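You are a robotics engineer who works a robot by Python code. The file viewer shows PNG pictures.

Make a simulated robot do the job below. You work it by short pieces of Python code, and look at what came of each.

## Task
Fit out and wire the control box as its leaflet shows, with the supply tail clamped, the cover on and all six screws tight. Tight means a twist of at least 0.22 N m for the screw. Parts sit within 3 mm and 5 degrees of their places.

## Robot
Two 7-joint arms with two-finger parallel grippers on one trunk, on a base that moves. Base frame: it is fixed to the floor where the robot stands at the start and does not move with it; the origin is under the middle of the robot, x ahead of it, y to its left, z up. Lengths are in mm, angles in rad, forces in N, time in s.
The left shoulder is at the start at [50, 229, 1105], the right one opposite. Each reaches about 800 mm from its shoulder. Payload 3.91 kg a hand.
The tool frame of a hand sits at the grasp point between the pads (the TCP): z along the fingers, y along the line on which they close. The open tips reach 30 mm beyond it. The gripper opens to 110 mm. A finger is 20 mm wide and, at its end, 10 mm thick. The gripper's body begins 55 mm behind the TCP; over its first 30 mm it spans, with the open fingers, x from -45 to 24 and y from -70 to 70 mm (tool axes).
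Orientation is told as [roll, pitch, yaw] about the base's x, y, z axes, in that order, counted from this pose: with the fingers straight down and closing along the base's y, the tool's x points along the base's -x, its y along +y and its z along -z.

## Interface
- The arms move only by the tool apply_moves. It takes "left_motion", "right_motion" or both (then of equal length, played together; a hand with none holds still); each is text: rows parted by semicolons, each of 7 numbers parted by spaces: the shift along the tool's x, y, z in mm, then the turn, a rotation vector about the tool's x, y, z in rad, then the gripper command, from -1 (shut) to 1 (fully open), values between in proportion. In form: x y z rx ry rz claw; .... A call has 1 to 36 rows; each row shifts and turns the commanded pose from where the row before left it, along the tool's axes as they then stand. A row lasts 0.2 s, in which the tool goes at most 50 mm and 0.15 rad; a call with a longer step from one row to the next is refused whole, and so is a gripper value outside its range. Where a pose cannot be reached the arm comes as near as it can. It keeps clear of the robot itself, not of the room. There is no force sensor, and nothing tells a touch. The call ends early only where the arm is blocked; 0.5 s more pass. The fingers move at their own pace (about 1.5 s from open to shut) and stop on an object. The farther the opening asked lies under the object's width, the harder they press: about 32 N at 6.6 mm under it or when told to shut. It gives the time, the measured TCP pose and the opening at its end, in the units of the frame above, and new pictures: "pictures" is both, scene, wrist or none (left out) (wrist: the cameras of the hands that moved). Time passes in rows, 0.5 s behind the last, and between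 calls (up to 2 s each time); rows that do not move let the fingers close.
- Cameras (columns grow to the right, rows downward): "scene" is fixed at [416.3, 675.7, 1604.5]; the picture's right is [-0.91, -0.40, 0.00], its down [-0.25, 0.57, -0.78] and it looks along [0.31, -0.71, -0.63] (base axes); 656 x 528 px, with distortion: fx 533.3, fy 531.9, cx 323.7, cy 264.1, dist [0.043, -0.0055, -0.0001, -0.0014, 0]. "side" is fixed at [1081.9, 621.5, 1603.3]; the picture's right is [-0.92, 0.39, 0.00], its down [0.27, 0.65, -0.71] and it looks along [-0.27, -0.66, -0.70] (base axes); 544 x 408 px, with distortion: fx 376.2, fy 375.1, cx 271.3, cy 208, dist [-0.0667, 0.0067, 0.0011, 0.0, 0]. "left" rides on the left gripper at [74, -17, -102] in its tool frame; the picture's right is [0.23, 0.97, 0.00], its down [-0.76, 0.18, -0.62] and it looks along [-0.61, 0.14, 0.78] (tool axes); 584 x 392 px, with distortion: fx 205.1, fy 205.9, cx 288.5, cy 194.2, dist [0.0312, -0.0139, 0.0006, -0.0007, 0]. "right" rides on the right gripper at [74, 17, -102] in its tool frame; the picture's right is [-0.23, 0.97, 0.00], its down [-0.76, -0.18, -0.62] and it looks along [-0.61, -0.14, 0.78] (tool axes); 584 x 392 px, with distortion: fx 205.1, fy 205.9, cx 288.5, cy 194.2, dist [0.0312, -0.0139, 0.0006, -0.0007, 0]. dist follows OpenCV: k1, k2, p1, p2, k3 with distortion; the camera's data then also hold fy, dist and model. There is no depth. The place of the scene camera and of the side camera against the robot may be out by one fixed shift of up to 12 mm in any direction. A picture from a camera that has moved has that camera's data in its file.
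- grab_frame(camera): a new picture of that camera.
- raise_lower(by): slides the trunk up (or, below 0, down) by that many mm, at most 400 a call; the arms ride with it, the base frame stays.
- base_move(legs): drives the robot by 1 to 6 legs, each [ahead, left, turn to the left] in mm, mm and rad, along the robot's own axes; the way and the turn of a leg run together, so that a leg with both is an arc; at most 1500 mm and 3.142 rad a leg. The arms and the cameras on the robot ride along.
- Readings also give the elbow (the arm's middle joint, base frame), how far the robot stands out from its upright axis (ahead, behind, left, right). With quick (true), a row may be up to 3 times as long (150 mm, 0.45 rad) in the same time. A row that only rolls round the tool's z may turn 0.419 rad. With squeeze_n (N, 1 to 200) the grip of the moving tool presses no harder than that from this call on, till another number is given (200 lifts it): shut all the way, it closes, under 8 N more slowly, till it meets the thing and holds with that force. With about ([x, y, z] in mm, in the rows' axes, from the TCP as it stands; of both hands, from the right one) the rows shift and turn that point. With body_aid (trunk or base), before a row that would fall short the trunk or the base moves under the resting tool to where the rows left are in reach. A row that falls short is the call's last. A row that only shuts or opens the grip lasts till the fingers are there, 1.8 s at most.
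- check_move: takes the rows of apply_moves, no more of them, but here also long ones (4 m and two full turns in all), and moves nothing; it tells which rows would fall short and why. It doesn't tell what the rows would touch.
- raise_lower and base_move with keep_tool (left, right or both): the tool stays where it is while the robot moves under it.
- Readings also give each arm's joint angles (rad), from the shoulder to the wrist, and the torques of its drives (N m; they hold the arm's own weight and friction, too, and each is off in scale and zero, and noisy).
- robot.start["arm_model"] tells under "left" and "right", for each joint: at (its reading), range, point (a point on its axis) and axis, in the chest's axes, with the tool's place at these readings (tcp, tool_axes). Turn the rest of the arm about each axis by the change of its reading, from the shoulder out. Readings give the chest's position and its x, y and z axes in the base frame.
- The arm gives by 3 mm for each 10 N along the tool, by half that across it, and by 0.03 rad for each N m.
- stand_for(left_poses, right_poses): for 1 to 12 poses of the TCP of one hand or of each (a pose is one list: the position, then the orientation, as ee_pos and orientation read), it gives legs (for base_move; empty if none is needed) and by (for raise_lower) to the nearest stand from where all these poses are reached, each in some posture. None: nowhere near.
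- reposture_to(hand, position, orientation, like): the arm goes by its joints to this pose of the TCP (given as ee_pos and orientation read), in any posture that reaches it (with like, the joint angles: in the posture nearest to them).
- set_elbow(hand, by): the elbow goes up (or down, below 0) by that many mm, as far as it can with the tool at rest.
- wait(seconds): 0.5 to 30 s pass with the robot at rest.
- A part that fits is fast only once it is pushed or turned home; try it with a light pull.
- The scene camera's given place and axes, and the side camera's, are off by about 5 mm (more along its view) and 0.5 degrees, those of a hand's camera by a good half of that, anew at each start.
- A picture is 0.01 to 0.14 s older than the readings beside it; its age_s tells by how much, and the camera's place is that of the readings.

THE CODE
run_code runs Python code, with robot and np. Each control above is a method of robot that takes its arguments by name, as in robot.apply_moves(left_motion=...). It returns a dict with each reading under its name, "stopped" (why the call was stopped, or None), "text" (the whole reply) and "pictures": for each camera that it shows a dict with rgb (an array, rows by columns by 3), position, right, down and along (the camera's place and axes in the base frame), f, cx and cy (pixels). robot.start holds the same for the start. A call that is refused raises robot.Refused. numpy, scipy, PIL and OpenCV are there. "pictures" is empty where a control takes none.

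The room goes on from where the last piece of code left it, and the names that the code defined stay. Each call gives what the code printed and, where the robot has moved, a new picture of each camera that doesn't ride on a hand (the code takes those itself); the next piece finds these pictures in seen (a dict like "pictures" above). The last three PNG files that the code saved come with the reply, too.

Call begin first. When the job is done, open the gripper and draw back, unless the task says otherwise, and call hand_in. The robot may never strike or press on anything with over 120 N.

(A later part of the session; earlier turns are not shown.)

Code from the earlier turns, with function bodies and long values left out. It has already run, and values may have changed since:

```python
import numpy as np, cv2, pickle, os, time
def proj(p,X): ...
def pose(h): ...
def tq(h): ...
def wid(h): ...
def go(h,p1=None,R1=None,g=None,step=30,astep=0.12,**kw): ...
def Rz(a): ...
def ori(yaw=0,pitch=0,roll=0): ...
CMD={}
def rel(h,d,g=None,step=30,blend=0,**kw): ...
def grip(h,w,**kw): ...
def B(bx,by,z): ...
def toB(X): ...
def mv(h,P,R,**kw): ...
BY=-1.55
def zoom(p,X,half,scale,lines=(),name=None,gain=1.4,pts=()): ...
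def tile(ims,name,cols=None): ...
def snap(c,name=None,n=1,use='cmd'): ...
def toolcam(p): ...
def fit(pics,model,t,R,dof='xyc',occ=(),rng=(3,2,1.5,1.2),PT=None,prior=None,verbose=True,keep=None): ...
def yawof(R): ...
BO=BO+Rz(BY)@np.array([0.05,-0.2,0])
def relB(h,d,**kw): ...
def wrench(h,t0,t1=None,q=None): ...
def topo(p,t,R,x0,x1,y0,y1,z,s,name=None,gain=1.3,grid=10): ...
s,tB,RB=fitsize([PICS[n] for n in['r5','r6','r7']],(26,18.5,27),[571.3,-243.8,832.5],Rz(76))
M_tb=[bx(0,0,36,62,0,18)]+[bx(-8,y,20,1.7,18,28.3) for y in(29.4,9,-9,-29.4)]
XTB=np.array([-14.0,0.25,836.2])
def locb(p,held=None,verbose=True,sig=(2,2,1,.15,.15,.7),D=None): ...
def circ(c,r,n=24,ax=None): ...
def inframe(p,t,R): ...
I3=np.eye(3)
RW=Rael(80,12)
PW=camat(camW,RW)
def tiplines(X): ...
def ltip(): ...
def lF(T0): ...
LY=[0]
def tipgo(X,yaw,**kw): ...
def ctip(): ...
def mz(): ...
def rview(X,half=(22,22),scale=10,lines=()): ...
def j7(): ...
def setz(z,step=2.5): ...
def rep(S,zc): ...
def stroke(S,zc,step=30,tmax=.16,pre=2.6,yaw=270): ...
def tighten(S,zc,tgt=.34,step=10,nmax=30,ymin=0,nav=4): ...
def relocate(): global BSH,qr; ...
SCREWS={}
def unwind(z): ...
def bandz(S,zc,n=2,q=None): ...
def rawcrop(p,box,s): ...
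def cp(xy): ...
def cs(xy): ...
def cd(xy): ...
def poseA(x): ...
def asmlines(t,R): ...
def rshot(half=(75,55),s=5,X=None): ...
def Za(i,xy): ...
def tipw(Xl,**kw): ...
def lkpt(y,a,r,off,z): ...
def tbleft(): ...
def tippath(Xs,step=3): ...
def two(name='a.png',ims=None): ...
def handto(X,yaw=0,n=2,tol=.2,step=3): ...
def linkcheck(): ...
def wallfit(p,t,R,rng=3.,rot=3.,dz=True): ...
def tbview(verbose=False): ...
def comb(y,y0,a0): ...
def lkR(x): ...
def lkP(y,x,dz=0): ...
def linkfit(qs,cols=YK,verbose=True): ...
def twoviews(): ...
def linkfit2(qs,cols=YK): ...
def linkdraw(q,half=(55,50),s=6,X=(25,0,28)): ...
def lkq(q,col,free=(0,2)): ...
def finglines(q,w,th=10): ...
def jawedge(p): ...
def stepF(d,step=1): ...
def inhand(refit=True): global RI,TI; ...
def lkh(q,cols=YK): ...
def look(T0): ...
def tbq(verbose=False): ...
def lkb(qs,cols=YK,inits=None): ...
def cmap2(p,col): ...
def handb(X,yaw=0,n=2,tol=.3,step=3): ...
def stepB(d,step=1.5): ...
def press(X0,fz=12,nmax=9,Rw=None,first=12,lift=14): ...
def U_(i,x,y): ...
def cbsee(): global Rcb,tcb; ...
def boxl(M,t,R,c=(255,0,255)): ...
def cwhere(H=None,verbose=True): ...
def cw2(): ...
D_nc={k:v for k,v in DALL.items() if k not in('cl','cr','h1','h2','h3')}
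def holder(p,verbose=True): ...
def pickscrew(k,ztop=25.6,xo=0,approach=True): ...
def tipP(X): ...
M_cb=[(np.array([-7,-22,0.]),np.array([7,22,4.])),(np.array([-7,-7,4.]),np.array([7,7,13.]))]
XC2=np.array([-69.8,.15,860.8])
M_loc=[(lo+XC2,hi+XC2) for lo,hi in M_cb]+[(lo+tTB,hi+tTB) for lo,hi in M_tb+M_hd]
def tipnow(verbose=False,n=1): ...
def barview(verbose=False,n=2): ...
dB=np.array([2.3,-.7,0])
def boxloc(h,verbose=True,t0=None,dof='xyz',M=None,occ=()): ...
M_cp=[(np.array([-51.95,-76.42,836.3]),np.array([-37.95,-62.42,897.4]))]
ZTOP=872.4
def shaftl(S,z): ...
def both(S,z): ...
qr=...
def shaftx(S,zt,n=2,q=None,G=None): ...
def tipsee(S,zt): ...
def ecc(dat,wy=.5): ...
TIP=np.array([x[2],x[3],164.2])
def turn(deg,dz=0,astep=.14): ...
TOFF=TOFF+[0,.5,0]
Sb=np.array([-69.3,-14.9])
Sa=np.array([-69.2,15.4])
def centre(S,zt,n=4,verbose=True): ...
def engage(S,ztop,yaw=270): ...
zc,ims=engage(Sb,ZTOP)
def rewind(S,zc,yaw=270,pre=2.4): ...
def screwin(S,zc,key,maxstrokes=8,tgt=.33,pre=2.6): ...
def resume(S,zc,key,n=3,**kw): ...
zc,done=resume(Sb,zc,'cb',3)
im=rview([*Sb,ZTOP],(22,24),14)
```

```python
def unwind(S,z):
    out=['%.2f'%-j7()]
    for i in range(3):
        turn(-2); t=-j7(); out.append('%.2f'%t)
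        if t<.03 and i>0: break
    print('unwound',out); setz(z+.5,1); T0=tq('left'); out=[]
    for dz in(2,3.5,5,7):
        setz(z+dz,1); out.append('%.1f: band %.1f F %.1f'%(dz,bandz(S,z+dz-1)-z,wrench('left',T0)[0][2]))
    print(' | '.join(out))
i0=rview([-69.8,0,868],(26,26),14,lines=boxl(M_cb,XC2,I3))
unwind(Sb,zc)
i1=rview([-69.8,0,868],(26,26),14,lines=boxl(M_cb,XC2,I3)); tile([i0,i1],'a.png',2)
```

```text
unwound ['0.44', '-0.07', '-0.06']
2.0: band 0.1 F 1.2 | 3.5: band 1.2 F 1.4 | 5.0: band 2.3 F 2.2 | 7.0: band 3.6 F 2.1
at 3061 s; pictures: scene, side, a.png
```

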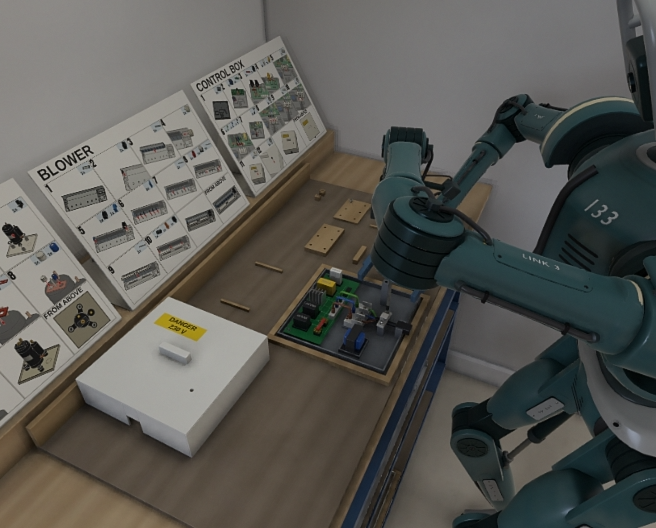

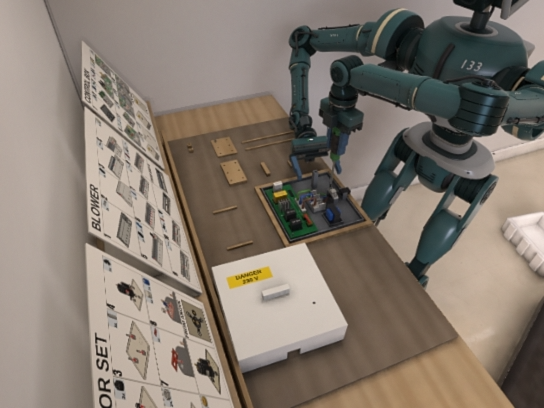

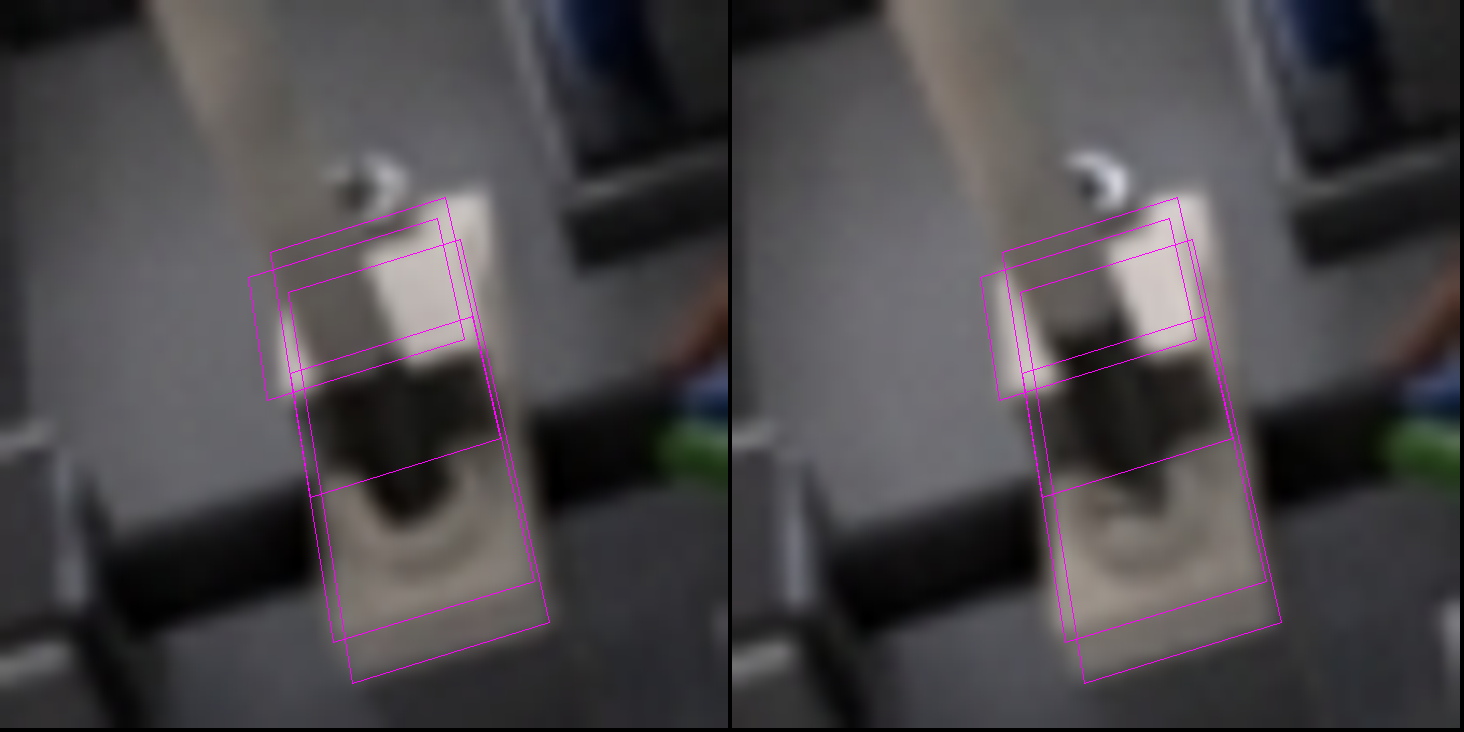

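```python
setz(ZTOP+8,2); print(tipsee(Sb,ZTOP+8), ctip(), toB(pose('left')[0]+pose('left')[1]@TIP)-TOFF)
i0=rview([-69.8,0,872],(26,26),14,lines=shaftl(Sb,ZTOP+8))
tipgo([-35,0,905],LY[0],step=6); robot.wait(seconds=.5)
qr=boxloc('right',True,M=M_loc[2:]+M_cp,t0=qr['box'][0]); print(qr['position'])
i1=zoom(qr,[-69.8,0,868],(26,26),14,gain=1.3,lines=boxl(M_cb,XC2,I3))
ql=boxloc('left',True,t0=B(*TOFF),dof='xy',M=M_loc[2:]+M_cp)
tile([i0,i1],'a.png',2)
im=topo(ql,np.zeros(3),I3,-95,-45,-30,30,864.8,14,name='b.png',gain=1.5,grid=5)
print(fit([qr],M_cb,XC2,I3,dof='xyc'))
```

```text
(array([ 0.2304468 , -1.66822742]), np.float64(879.2924278145299), np.float64(5.721968586343857)) [-69.19419905 -13.94696018 880.40001911] [-69.36722488 -13.77871836 878.09705424]
fit t [681.9  -55.76  -1.66] n 372 / 733 res 0.36
[ -50.35535082 -163.03818793  993.87899445]
fit t [681.44 -56.02  -0.9 ] n 306 / 977 res 0.39
fit t [-69.07   0.47 860.8 ] n 106 / 218 res 0.38
(array([-69.06921116,   0.46738177, 860.8       ]), array([[ 0.99893857,  0.04606218,  0.        ],
       [-0.04606218,  0.99893857,  0.        ],
       [ 0.        ,  0.        ,  1.        ]]))
at 3065 s; pictures: scene, side, a.png, b.png
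```

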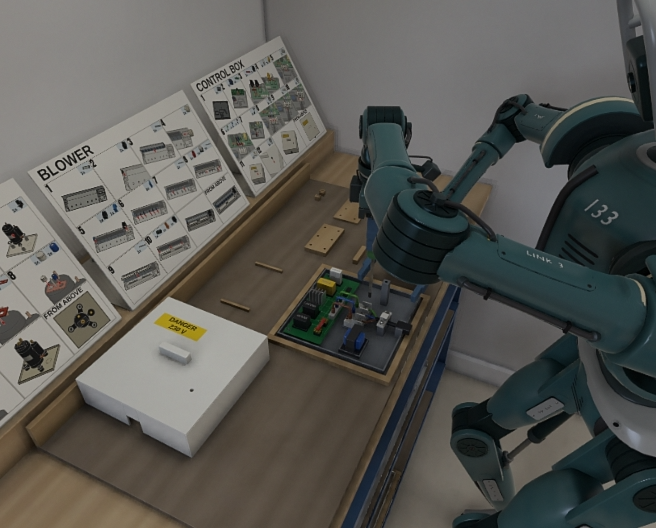

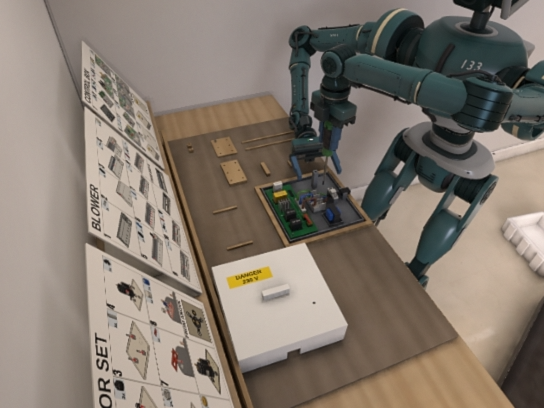

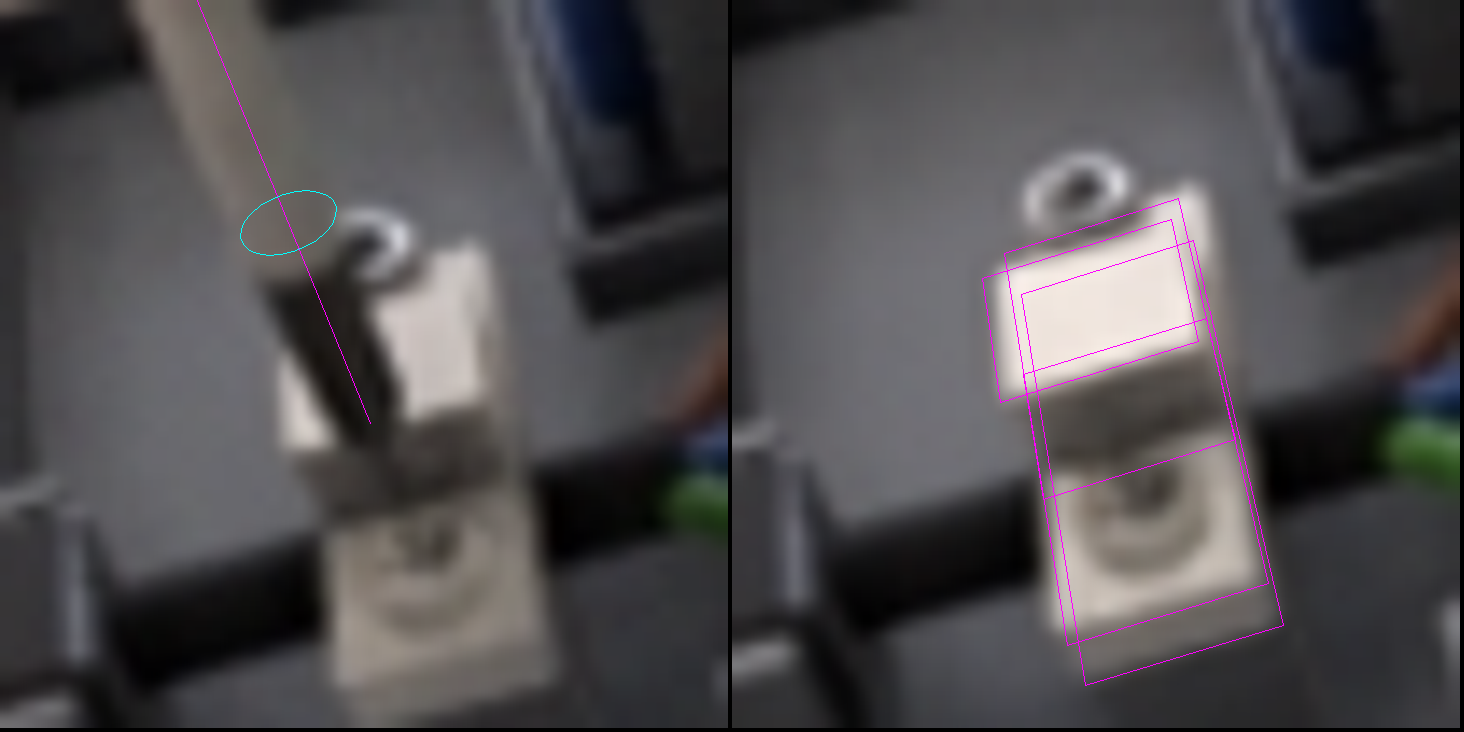

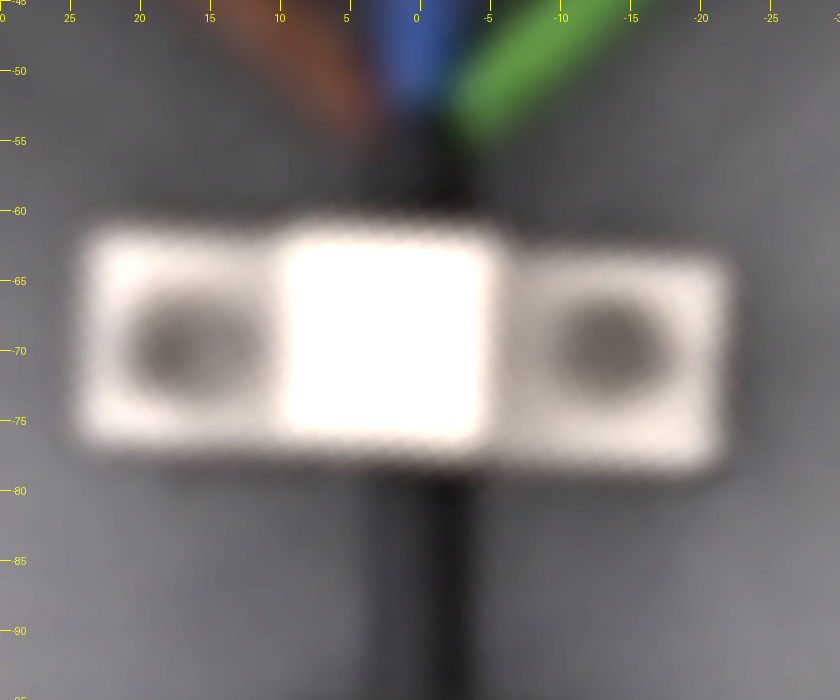

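```python
i0=zoom(qr,[*Sa,872],(16,18),12,gain=1.3,lines=[(circ([*Sa,ZTOP],3.4),(255,255,0))])
tipgo([*Sa,895],LY[0],step=6)
zc,ims=engage(Sa,ZTOP)
for i in range(4):
    turn(30); z=bandz(Sa,zc); print(LY[0],'%.2f'%z,'%.2f'%-j7(),'x %.2f'%shaftx(Sa,z)[0]); ims.append(rview([*Sa,ZTOP+3],(16,18),12))
tile([i0]+ims,'a.png',4)
```

```text
!! dev left [-2.   0.9 -3.4] [-0.1  -0.08 -0.13]
!! dev left [-1.7  1.  -3.2] [-0.1  -0.08 -0.13]
(-0.71 -2.33) (-0.22 -0.30) 
tip z 869.80 869.55, 2.85 under the top
240 869.50 0.01 x 0.29
210 869.53 0.04 x -0.29
180 869.32 -0.00 x 0.31
150 869.26 0.02 x 0.54
at 3083 s; pictures: scene, side, a.png
```

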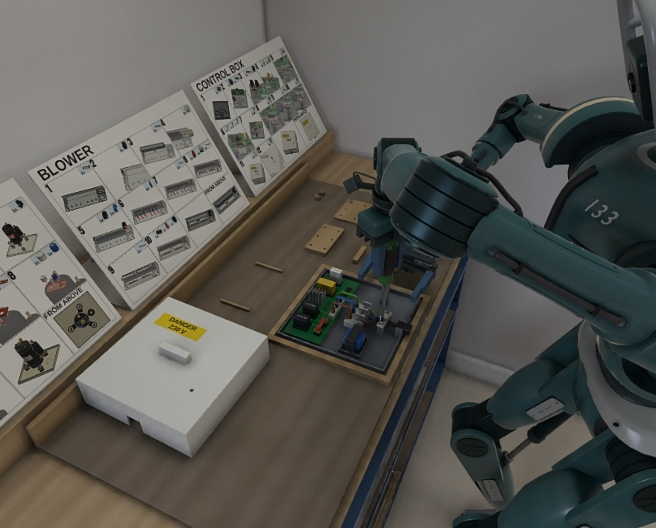

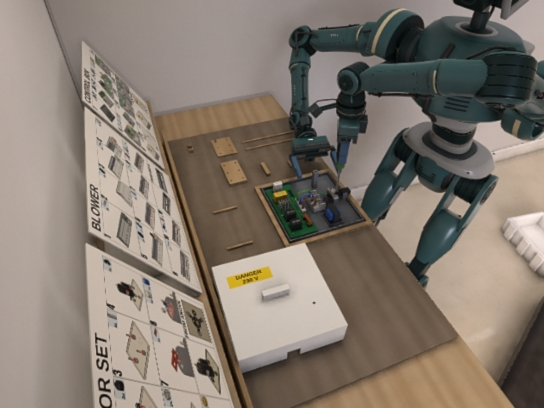

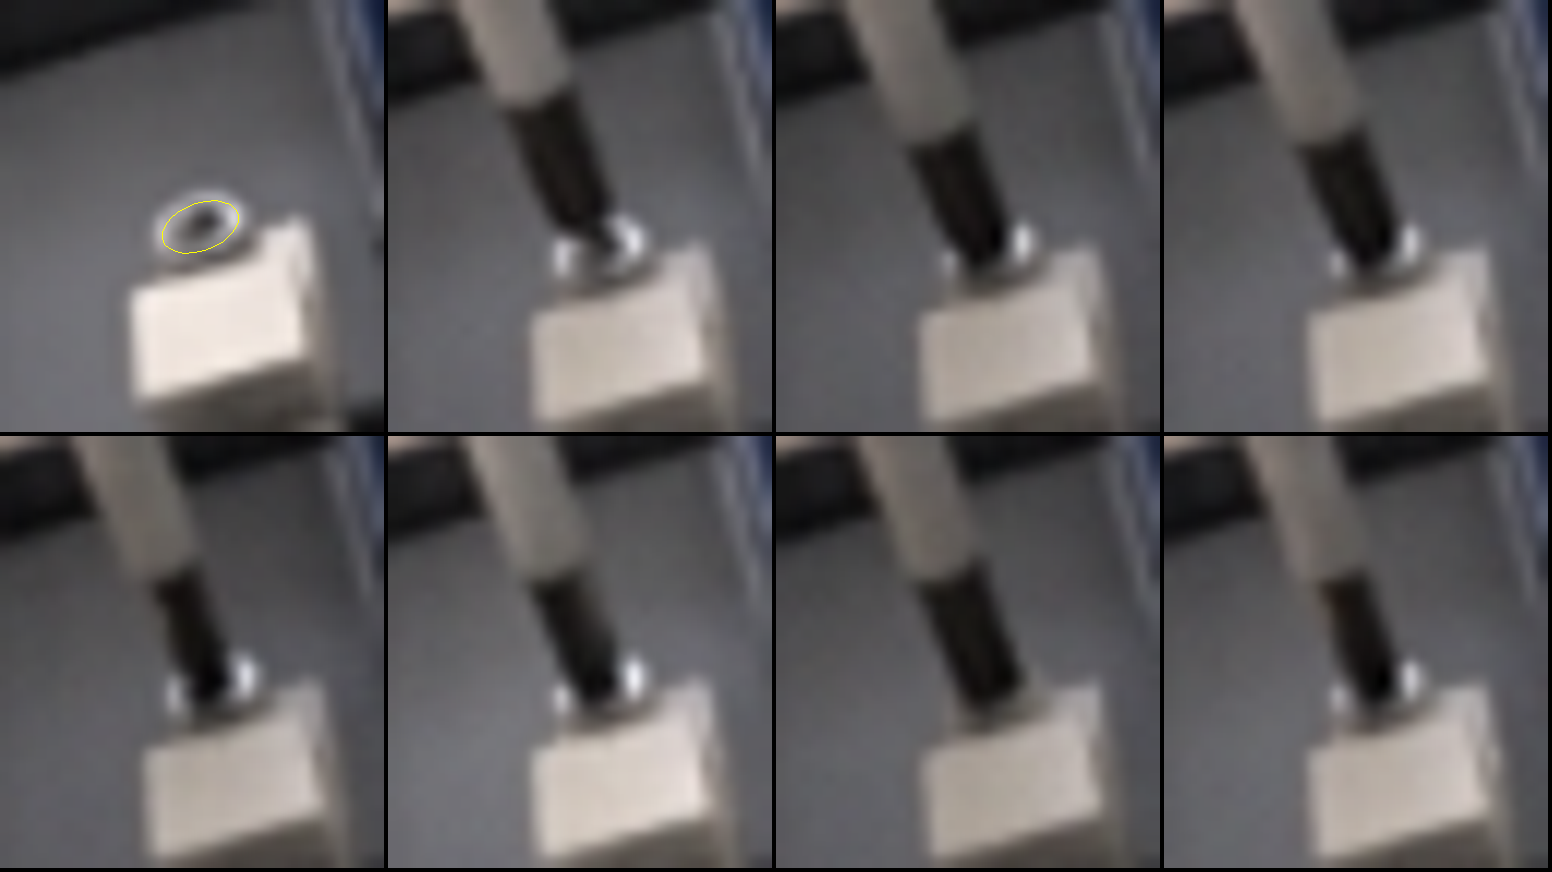

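```python
zc,done=screwin(Sa,869.3,'ca',maxstrokes=3); print(zc,done)
im=rview([*Sa,ZTOP],(22,24),14); im.save('b.png')
```

```text
cmd 866.0 | 120:869.2/0.03 90:868.9/0.05 60:868.5/0.02 30:868.3/0.02 0:868.5/0.07
cmd 866.0 | 240:868.9/0.01 210:869.0/-0.00 180:868.6/0.02 150:868.1/0.03 120:868.4/0.05 90:868.4/0.04 60:868.0/-0.02 30:868.1/0.05 0:868.1/0.06
cmd 864.9 | 240:868.5/-0.00 210:868.4/0.04 180:868.3/0.02 150:867.9/-0.01 120:868.1/-0.00 90:867.7/-0.00 60:867.3/0.01 30:867.3/0.09 0:867.4/0.01
867.4958418158665 False
at 3137 s; pictures: scene, side, b.png
```

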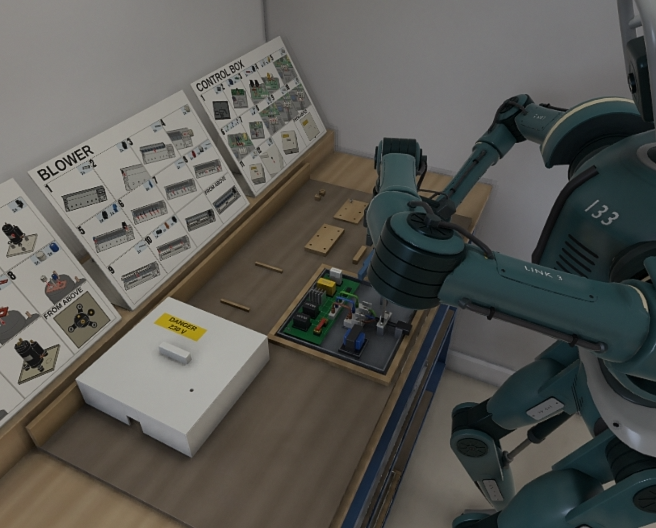

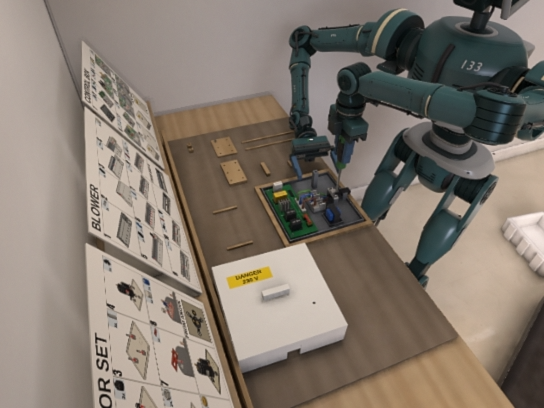

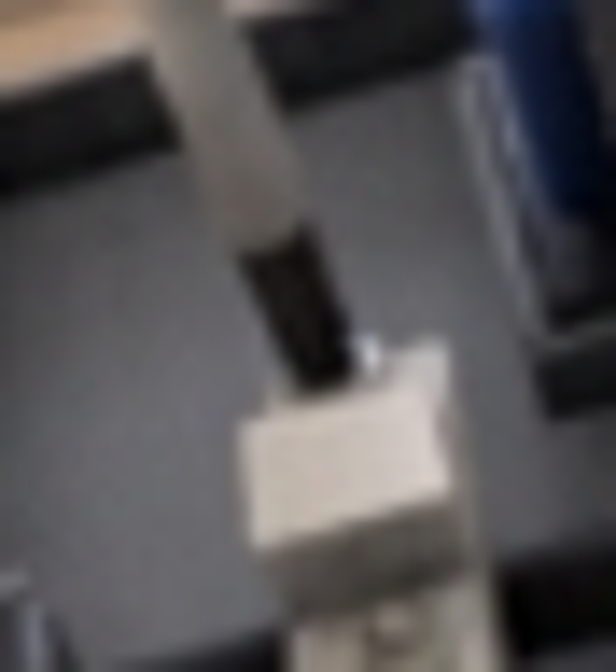

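```python
zc,done=resume(Sa,zc,'ca',4); print(zc,done)
ims=[rview([-69.5,5,870],(24,26),13)]
if done:
    print('hold',[round(-j7(),2)]); unwind(Sa,zc); ims.append(rview([-69.5,5,870],(24,26),13))
tile(ims,'a.png',2)
```

```text
!! dev left [ 1.1  1.9 -4.1] [ 0.11 -0.   -0.52]
cmd 864.9 | 240:868.0/0.07 210:868.1/0.07 180:867.6/0.02 150:867.7/-0.01 120:867.3/0.01 90:867.2/0.02 60:867.0/0.06 30:867.1/-0.01 0:867.2/0.03
cmd 864.6 | 240:867.1/0.02 210:867.2/-0.00 180:867.1/0.01 150:866.8/0.08 120:866.9/0.01 90:866.6/0.03 60:866.4/0.04 30:866.5/-0.01 0:866.7/0.01
cmd 862.6 | 240:866.8/0.03 210:866.8/0.03 180:866.9/0.11 150:866.4/0.14 140:866.4/0.17 130:866.5/0.16 127:866.7/0.12 125:866.1/0.13 122:866.6/0.08 120:866.2/0.18 117:866.3/0.17 115:866.1/0.18 112:866.1/0.15 110:866.2/0.15 107:866.3/0.18 105:866.3/0.17 102:866.3/0.16 100:866.3/0.17 97:866.2/0.14 95:866.3/0.13 92:866.2/0.19 90:866.2/0.20 87:866.1/0.19 85:866.0/0.17 82:865.9/0.21 80:865.7/0.19 77:865.9/0.20 75:865.8/0.22 72:865.8/0.20 70:866.0/0.24 67:865.8/0.21 65:866.2/0.25 62:865.7/0.20 60:866.0/0.24 57:865.8/0.15 55:865.8/0.23 52:865.9/0.23 50:865.9/0.22 47:865.8/0.22 45:866.0/0.24 42:866.0/0.24 40:865.9/0.24 37:866.0/0.19 35:866.1/0.26 32:866.1/0.24 30:866.1/0.27 27:866.1/0.23 25:866.1/0.28 22:866.0/0.29 20:866.1/0.26 17:866.0/0.22 15:866.1/0.29 12:866.1/0.28 10:866.1/0.25 7:866.2/0.25 5:866.0/0.30 2:866.1/0.27 0:866.1/0.33
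!! dev left [-1.8  2.1 -2.6] [-0.17 -0.06 -0.46]
cmd 862.3 | 271:866.8/0.04 269:866.4/0.28 266:866.3/0.25 264:866.6/0.31 261:866.4/0.59
TIGHT 0.59 after 1512.5
866.4425512027731 True
hold [np.float64(0.59)]
unwound ['0.59', '0.10', '-0.03']
2.0: band 0.2 F 1.3 | 3.5: band 0.4 F 7.8 | 5.0: band 1.3 F 8.7 | 7.0: band 5.0 F 6.0
at 3254 s; pictures: scene, side, a.png
```

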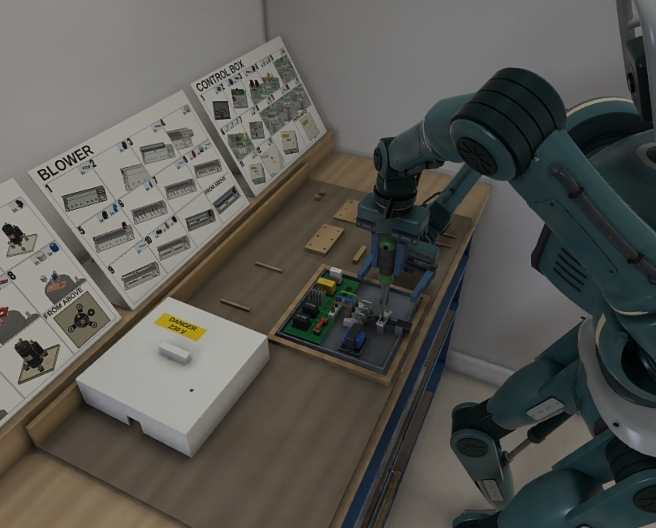

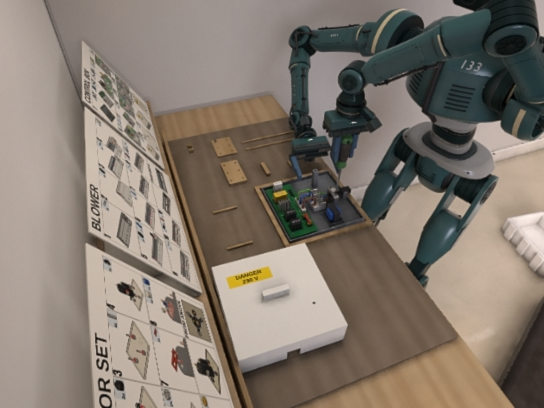

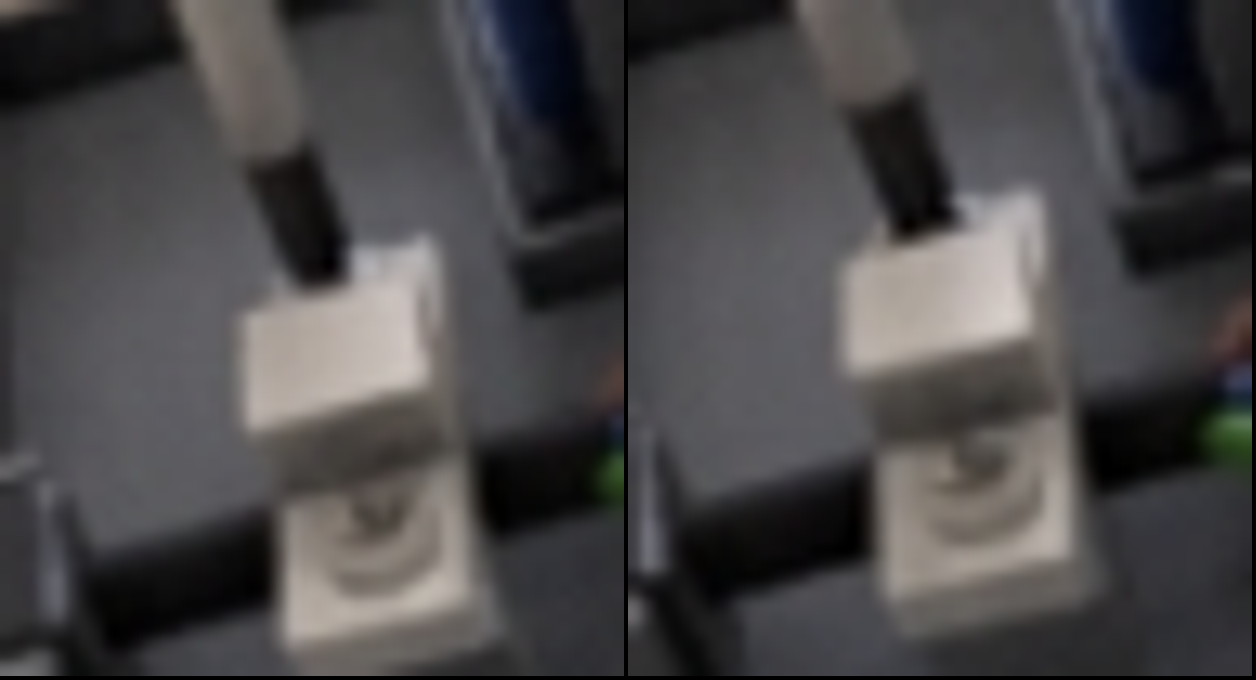

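```python
T1=tq('left'); out=[]
for dz in(5.5,4,2.5,1.2):
    setz(zc+dz,.8); out.append('%.1f: band %.1f F %s t %.2f'%(dz,bandz(Sa,zc+dz-1)-zc,wrench('left',T1)[0].round(1),-j7()))
print('\n'.join(out)); print(ctip(),LY)
im=rview([-60,0,868],(50,42),10,lines=boxl(M_loc+M_cp,np.zeros(3),I3)); im.save('a.png')
```

```text
5.5: band 4.1 F [ 2.2 -0.6  2.2] t 0.19
4.0: band 1.8 F [ 2.8 -1.3  0.8] t 0.17
2.5: band 1.1 F [ 0.8 -0.5 -1.1] t 0.07
1.2: band 1.2 F [-0.9 -0.9 -4. ] t 0.18
[-67.93629752  17.54435679 867.64255768] [265.5]
at 3256 s; pictures: scene, side, a.png
```

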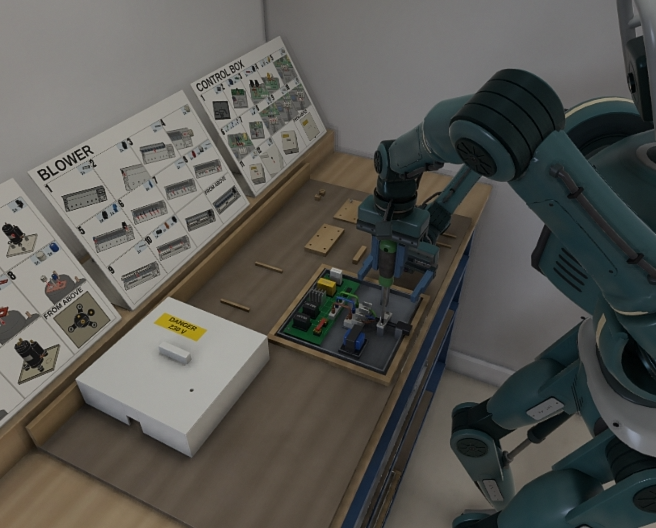

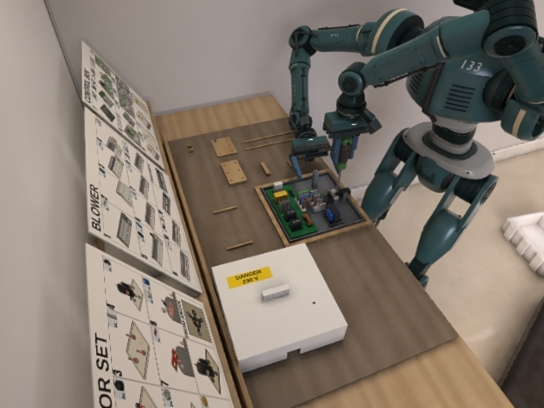

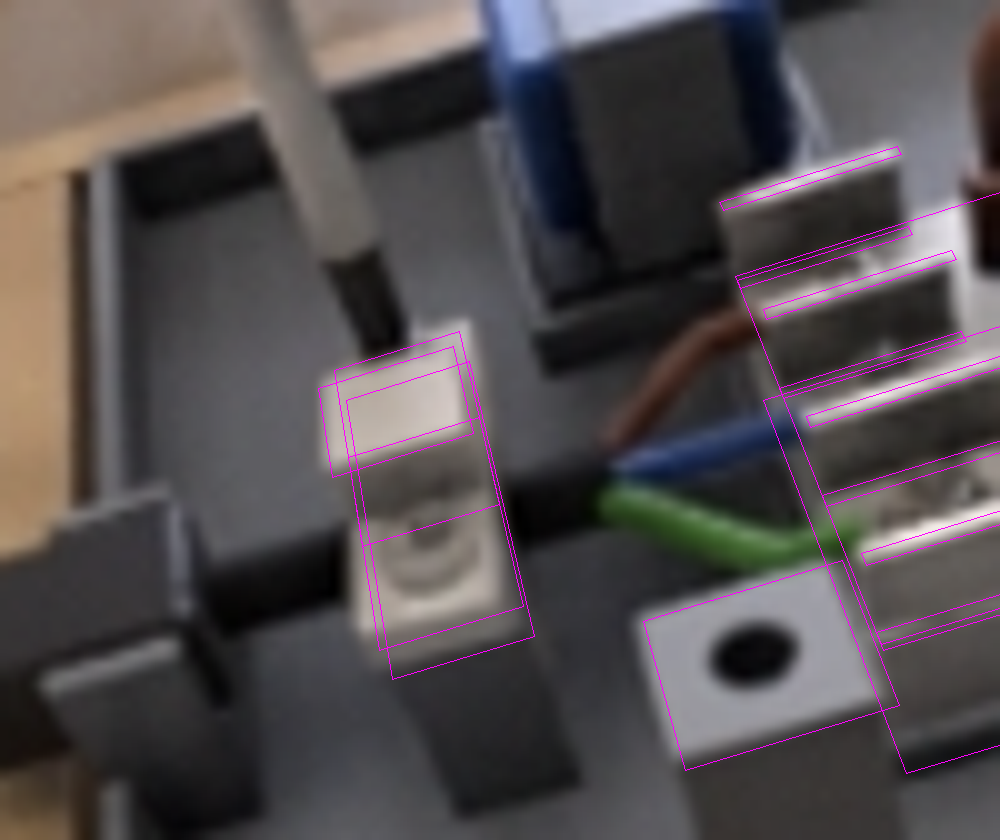

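```python
qr=boxloc('right',True,M=M_loc[2:]+M_cp,t0=qr['box'][0]); print(qr['position'])
relB('left',[-1.2,-.6,0],step=1); z0=bandz(Sa,zc); print('band',z0,'cmd',ctip(),'t %.2f'%-j7())
setz(zc+2.7,1); out=[]
for i in range(7):
    turn(-1); t=-j7(); z=bandz(Sa,zc+1); out.append('%.1f: t %.2f band %.2f'%(LY[0],t,z-z0))
    if t<-.07: break
print(' | '.join(out))
im=rview([-69.5,5,870],(24,26),13,lines=boxl(M_cb,XC2,I3)); im.save('a.png')
```

```text
fit t [679.19 -55.52   0.54] n 346 / 745 res 0.39
[ -49.44267127 -163.91042452  993.68255589]
band 867.1500167873398 cmd [-69.13628853  16.9443496  867.64256235] t 0.15
266.5: t 0.07 band 0.03 | 267.5: t -0.03 band 0.08 | 268.5: t 0.03 band 0.43 | 269.5: t -0.00 band 0.33 | 270.5: t 0.09 band 0.41 | 271.5: t 0.07 band 0.20 | 272.5: t -0.02 band 0.98
at 3261 s; pictures: scene, side, a.png
```

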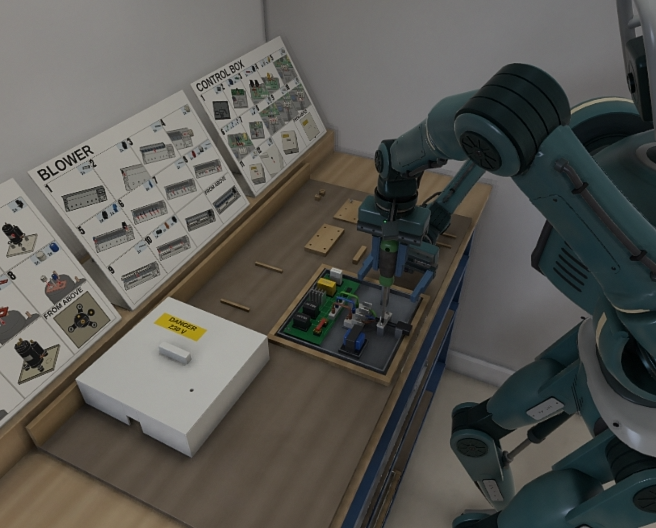

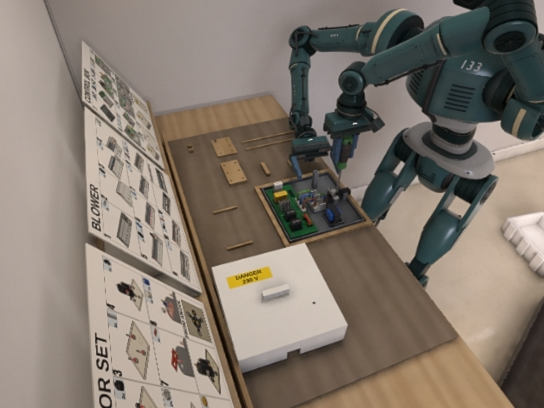

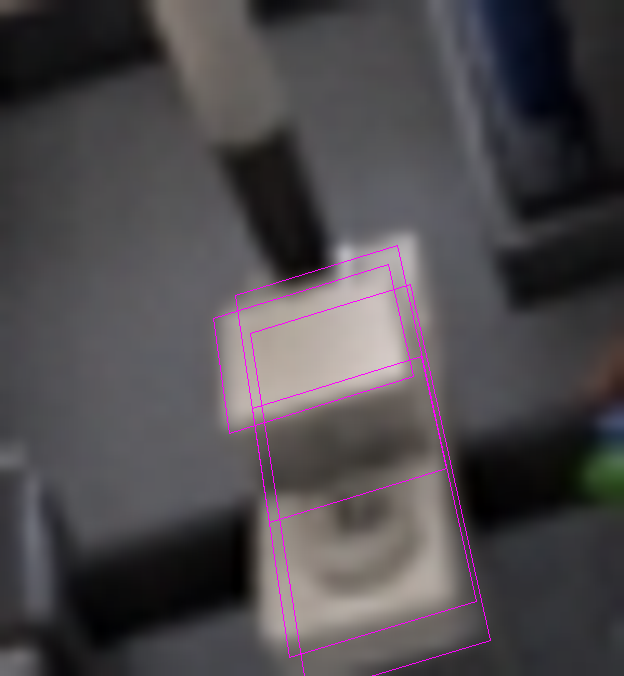

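```python
def boxmoved(G0,X=(-45,-40,870),half=30):
    G=snap('right',n=2)['rgb'].astype(np.float32).mean(2); u,v=proj(qr,np.array(X,float))[0].astype(int)
    if G0 is None: return G
    w=cv2.createHanningWindow((2*half,2*half),cv2.CV_32F)
    return np.round(cv2.phaseCorrelate(G0[v-half:v+half,u-half:u+half].copy(),G[v-half:v+half,u-half:u+half].copy(),w)[0],2)
def liftout(S,z0,steps=(1,1,1,1.5,2,3)):
    G0=boxmoved(None); out=[]
    for dz in steps:
        rel('left',[0,0,dz],step=1); m=boxmoved(G0); out.append('cmd %.1f band %.1f box %s'%(ctip()[2]-z0,bandz(S,ctip()[2]-1.5)-z0,m))
        if np.abs(m).max()>.9: rel('left',[0,0,-dz],step=1); out.append('BOX MOVES'); print('\n'.join(out)); return False
    print('\n'.join(out)); return True
ok=liftout(Sa,z0)
im=rview([-69.5,5,870],(24,26),13,lines=boxl(M_cb,XC2,I3)); im.save('a.png')
```

```text
cmd 3.0 band 1.5 box [-0.01 -0.05]
cmd 4.0 band 2.5 box [ 0.11 -0.04]
cmd 5.0 band 4.1 box [0.18 0.01]
cmd 6.5 band 5.6 box [0.17 0.02]
cmd 8.5 band 7.1 box [0.15 0.04]
cmd 11.5 band 11.2 box [0.09 0.04]
at 3266 s; pictures: scene, side, a.png
```

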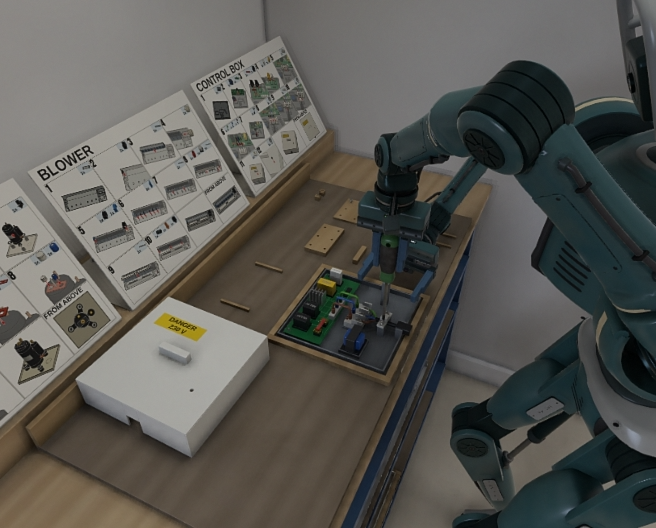

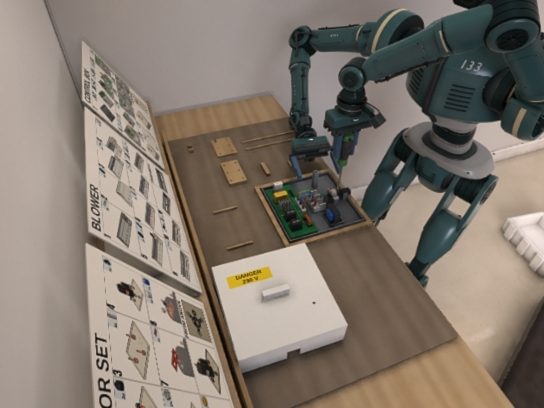

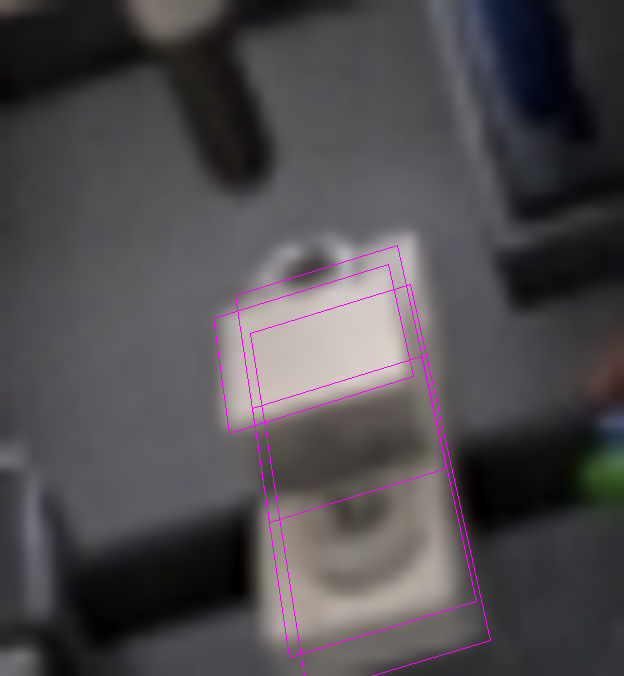

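```python
tipgo([-70,30,960],LY[0],step=10); tipgo([-70,120,990],170,step=20); mv('left',[520,400,1150],ori(60))
go('right',PW+dB+[0,-50,40],RW,step=10); go('right',PW+dB+[0,-50,110],RW,step=20); mv('right',B(-20,-17,990),Rz(BY)@ori(0)); grip('right',90)
ims=[];vs=[]
for X in([-3,-16.6,922],[-30,-16.6,925]):
    go('right',B(*X),Rz(BY)@ori(0),step=12); p=snap('right',n=3); tb,Rb=locb(p,None,True,sig=(3,3,1,.15,.15,1.5),D=D_nc); v=inframe(p,tb,Rb); vs.append(v); print('box',(tb-B(0,0,0)).round(2),yawof(Rb))
    t,R=fit([v],M_cb,XC2,Rz(-4),dof='xyc'); print(t,yawof(R))
    t,R=fit([v],M_tb,np.array(XTB),I3,dof='xyc'); print('TB',t,yawof(R))
    ims.append(topo(v,np.zeros(3),I3,-95,-45,-30,30,864.8,14,gain=1.1,grid=5))
tile(ims,'a.png',2)
```

```text
!! dev left [-1.1  2.3 -2.4] [ 0.17  0.18 -0.27]
!! dev left [ 1.   2.6 -2.7] [-0.06  0.01 -0.46]
!! dev left [ 2.2  4.1 -3.4] [ 0.11  0.07 -0.53]
pnp 6 marks, shift [ 0.19 -0.41 -0.74  0.01  0.04 -0.37] max res 0.2 []
box [-0.42  0.11 -0.7 ] -1.9224049659856153
fit t [-69.78   0.34 860.8 ] n 105 / 163 res 0.25
[-69.78242243   0.33881186 860.8       ] -4.066289005164862
fit t [-13.58   0.38 836.2 ] n 225 / 502 res 0.37
TB [-13.58497527   0.38430267 836.2       ] 0.38028919845738257
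pnp 3 marks, shift [-1.08 -0.17 -1.14 -0.    0.06 -0.34] max res 0.16 []
box [-1.96  0.23 -1.08] -1.8912240324155691
fit t [-69.37   0.28 860.8 ] n 107 / 201 res 0.33
[-69.36887252   0.27674658 860.8       ] -4.218855284577655
fit t [-13.47   0.31 836.2 ] n 243 / 502 res 0.34
TB [-13.47098085   0.31180427 836.2       ] 0.016230066435480982
at 3287 s; pictures: scene, side, a.png
```

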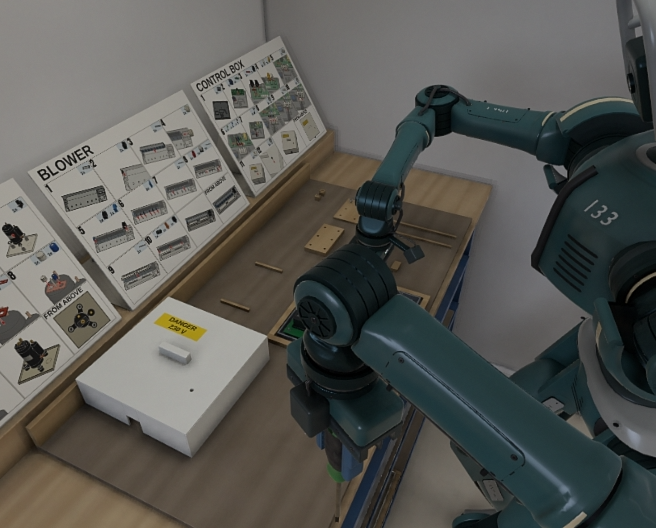

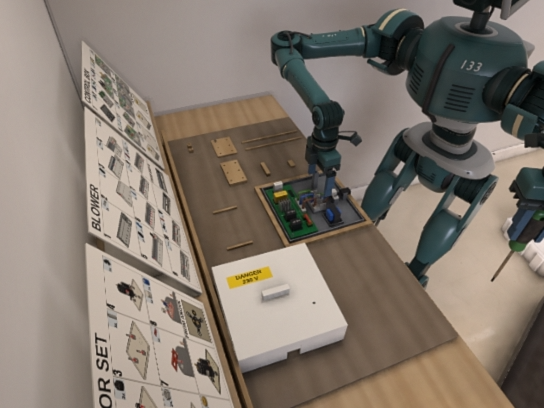

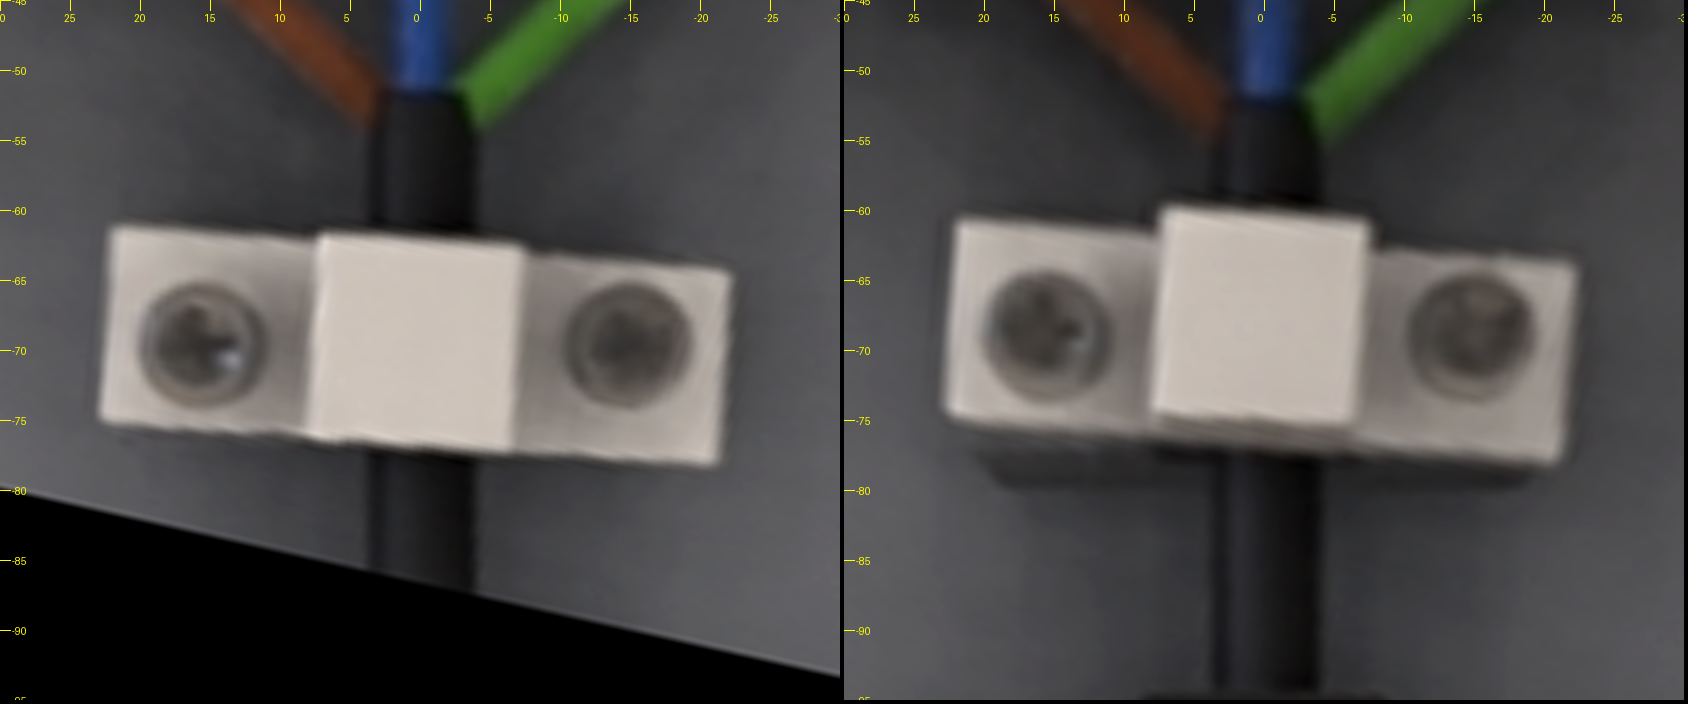

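```python
BO_old,BY_old=BO.copy(),BY
def rebox(tb,Rb):
    global BO,BY
    BO=np.array([tb[0],tb[1],BO[2]]) if len(BO)==3 else tb[:2].copy(); BY=float(yawof(Rb))
print(BO); rebox(B(0,0,0)+[-.8,.1,0],Rz(-1.9)); print(BO,BY,B(0,0,0))
Rg=Rz(BY-4.1)@ori(-90)
mv('right',B(-69.7,.3,945),Rg); grip('right',24); go('right',B(-69.7,.3,912),Rg,step=8)
def barin(verbose=True):
    global tB,RBr
    p=snap('right',n=2); t,R=fit([p],M_loc[2:],B(0,0,0)+[0,0,-.5],Rz(BY),dof='xyz',verbose=False); v=inframe(p,t,R)
    tB,RBr=fit([v],M_cb,tB,RBr,dof='xyc',verbose=False); v['tcp']=R.T@(p['tcp']-t); v['Rt']=R.T@p['Rt']
    if verbose: print('bar',tB.round(2),'yaw %.2f'%yawof(RBr),'hand',v['tcp'].round(2),'yaw %.2f'%(yawof(v['Rt']@ori(-90).T)))
    return v
tB,RBr=XC2.copy(),Rz(-4.1)
v=barin(); relB('right',[tB[0]-.3-v['tcp'][0],tB[1]-v['tcp'][1],899-v['tcp'][2]],step=4); v=barin()
relB('right',[tB[0]-.3-v['tcp'][0],0,891.6-v['tcp'][2]],step=2); v=barin()
im=zoom(v,[-69.8,0,868],(45,40),9,lines=boxl(M_cb,tB,RBr),name='a.png')
```

```text
[679.89457184 -53.30127929   0.        ]
[679.09457184 -53.20127929   0.        ] -1.8999999999999995 [679.09457184 -53.20127929   0.        ]
bar [-69.5    0.37 860.8 ] yaw -4.39 hand [-71.39   2.06 913.26] yaw -4.07
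bar [-69.57   0.35 860.8 ] yaw -3.74 hand [-69.37  -0.34 898.45] yaw -4.07
bar [-67.66   0.17 860.8 ] yaw -3.83 hand [-68.65  -0.14 892.01] yaw -4.07
at 3298 s; pictures: scene, side, a.png
```

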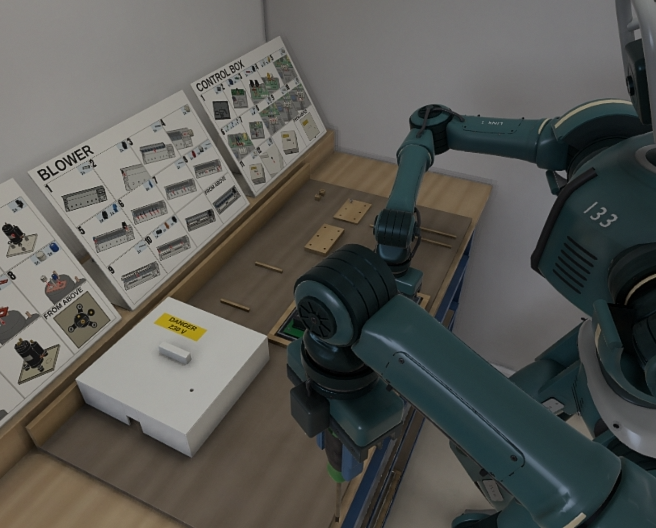

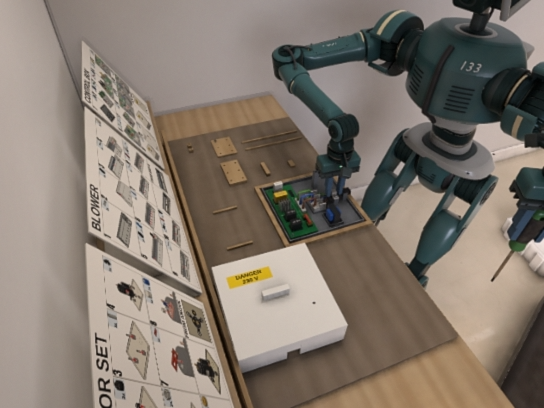

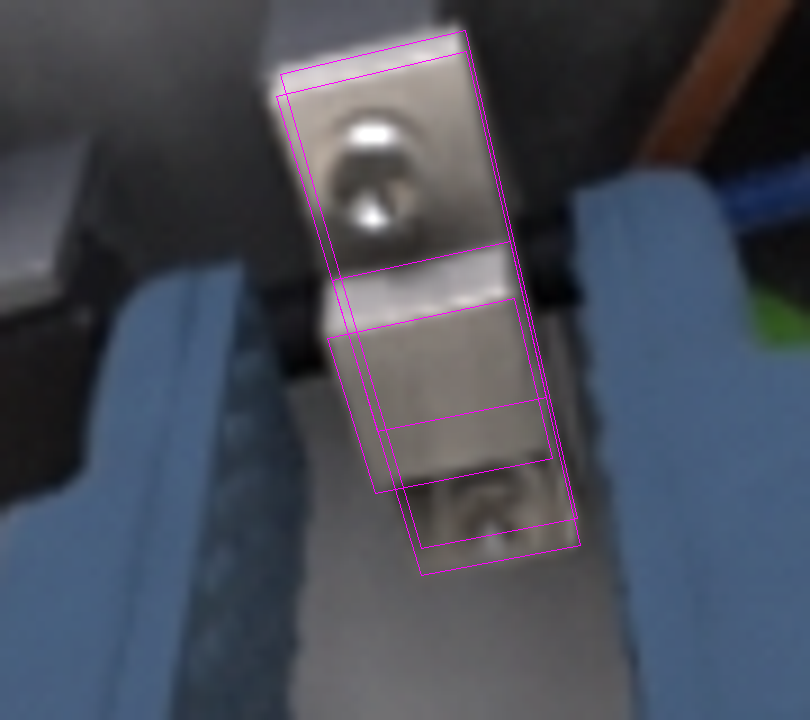

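```python
relB('right',[.5,0,0],step=1); grip('right',0,squeeze_n=25); robot.wait(seconds=.5); t0=tq('right')[6]; print(wid('right'))
def barimg():
    p=snap('right',n=2); return zoom(toolcam(p),[10,0,30],(22,30),10,gain=1.6)
ims=[barimg()]
for i in range(4):
    go('right',CMD['right'][0],Rz(1.2)@CMD['right'][1],step=2); t=tq('right')[6]-t0; print('%.1f t %.2f w %.1f'%(1.2*(i+1),t,wid('right'))); ims.append(barimg())
    if abs(t)>.45: break
tile(ims,'a.png',4 if len(ims)<5 else 3)
```

```text
13.4
1.2 t -0.34 w 13.4
2.4 t -0.54 w 13.5
at 3301 s; pictures: scene, side, a.png
```

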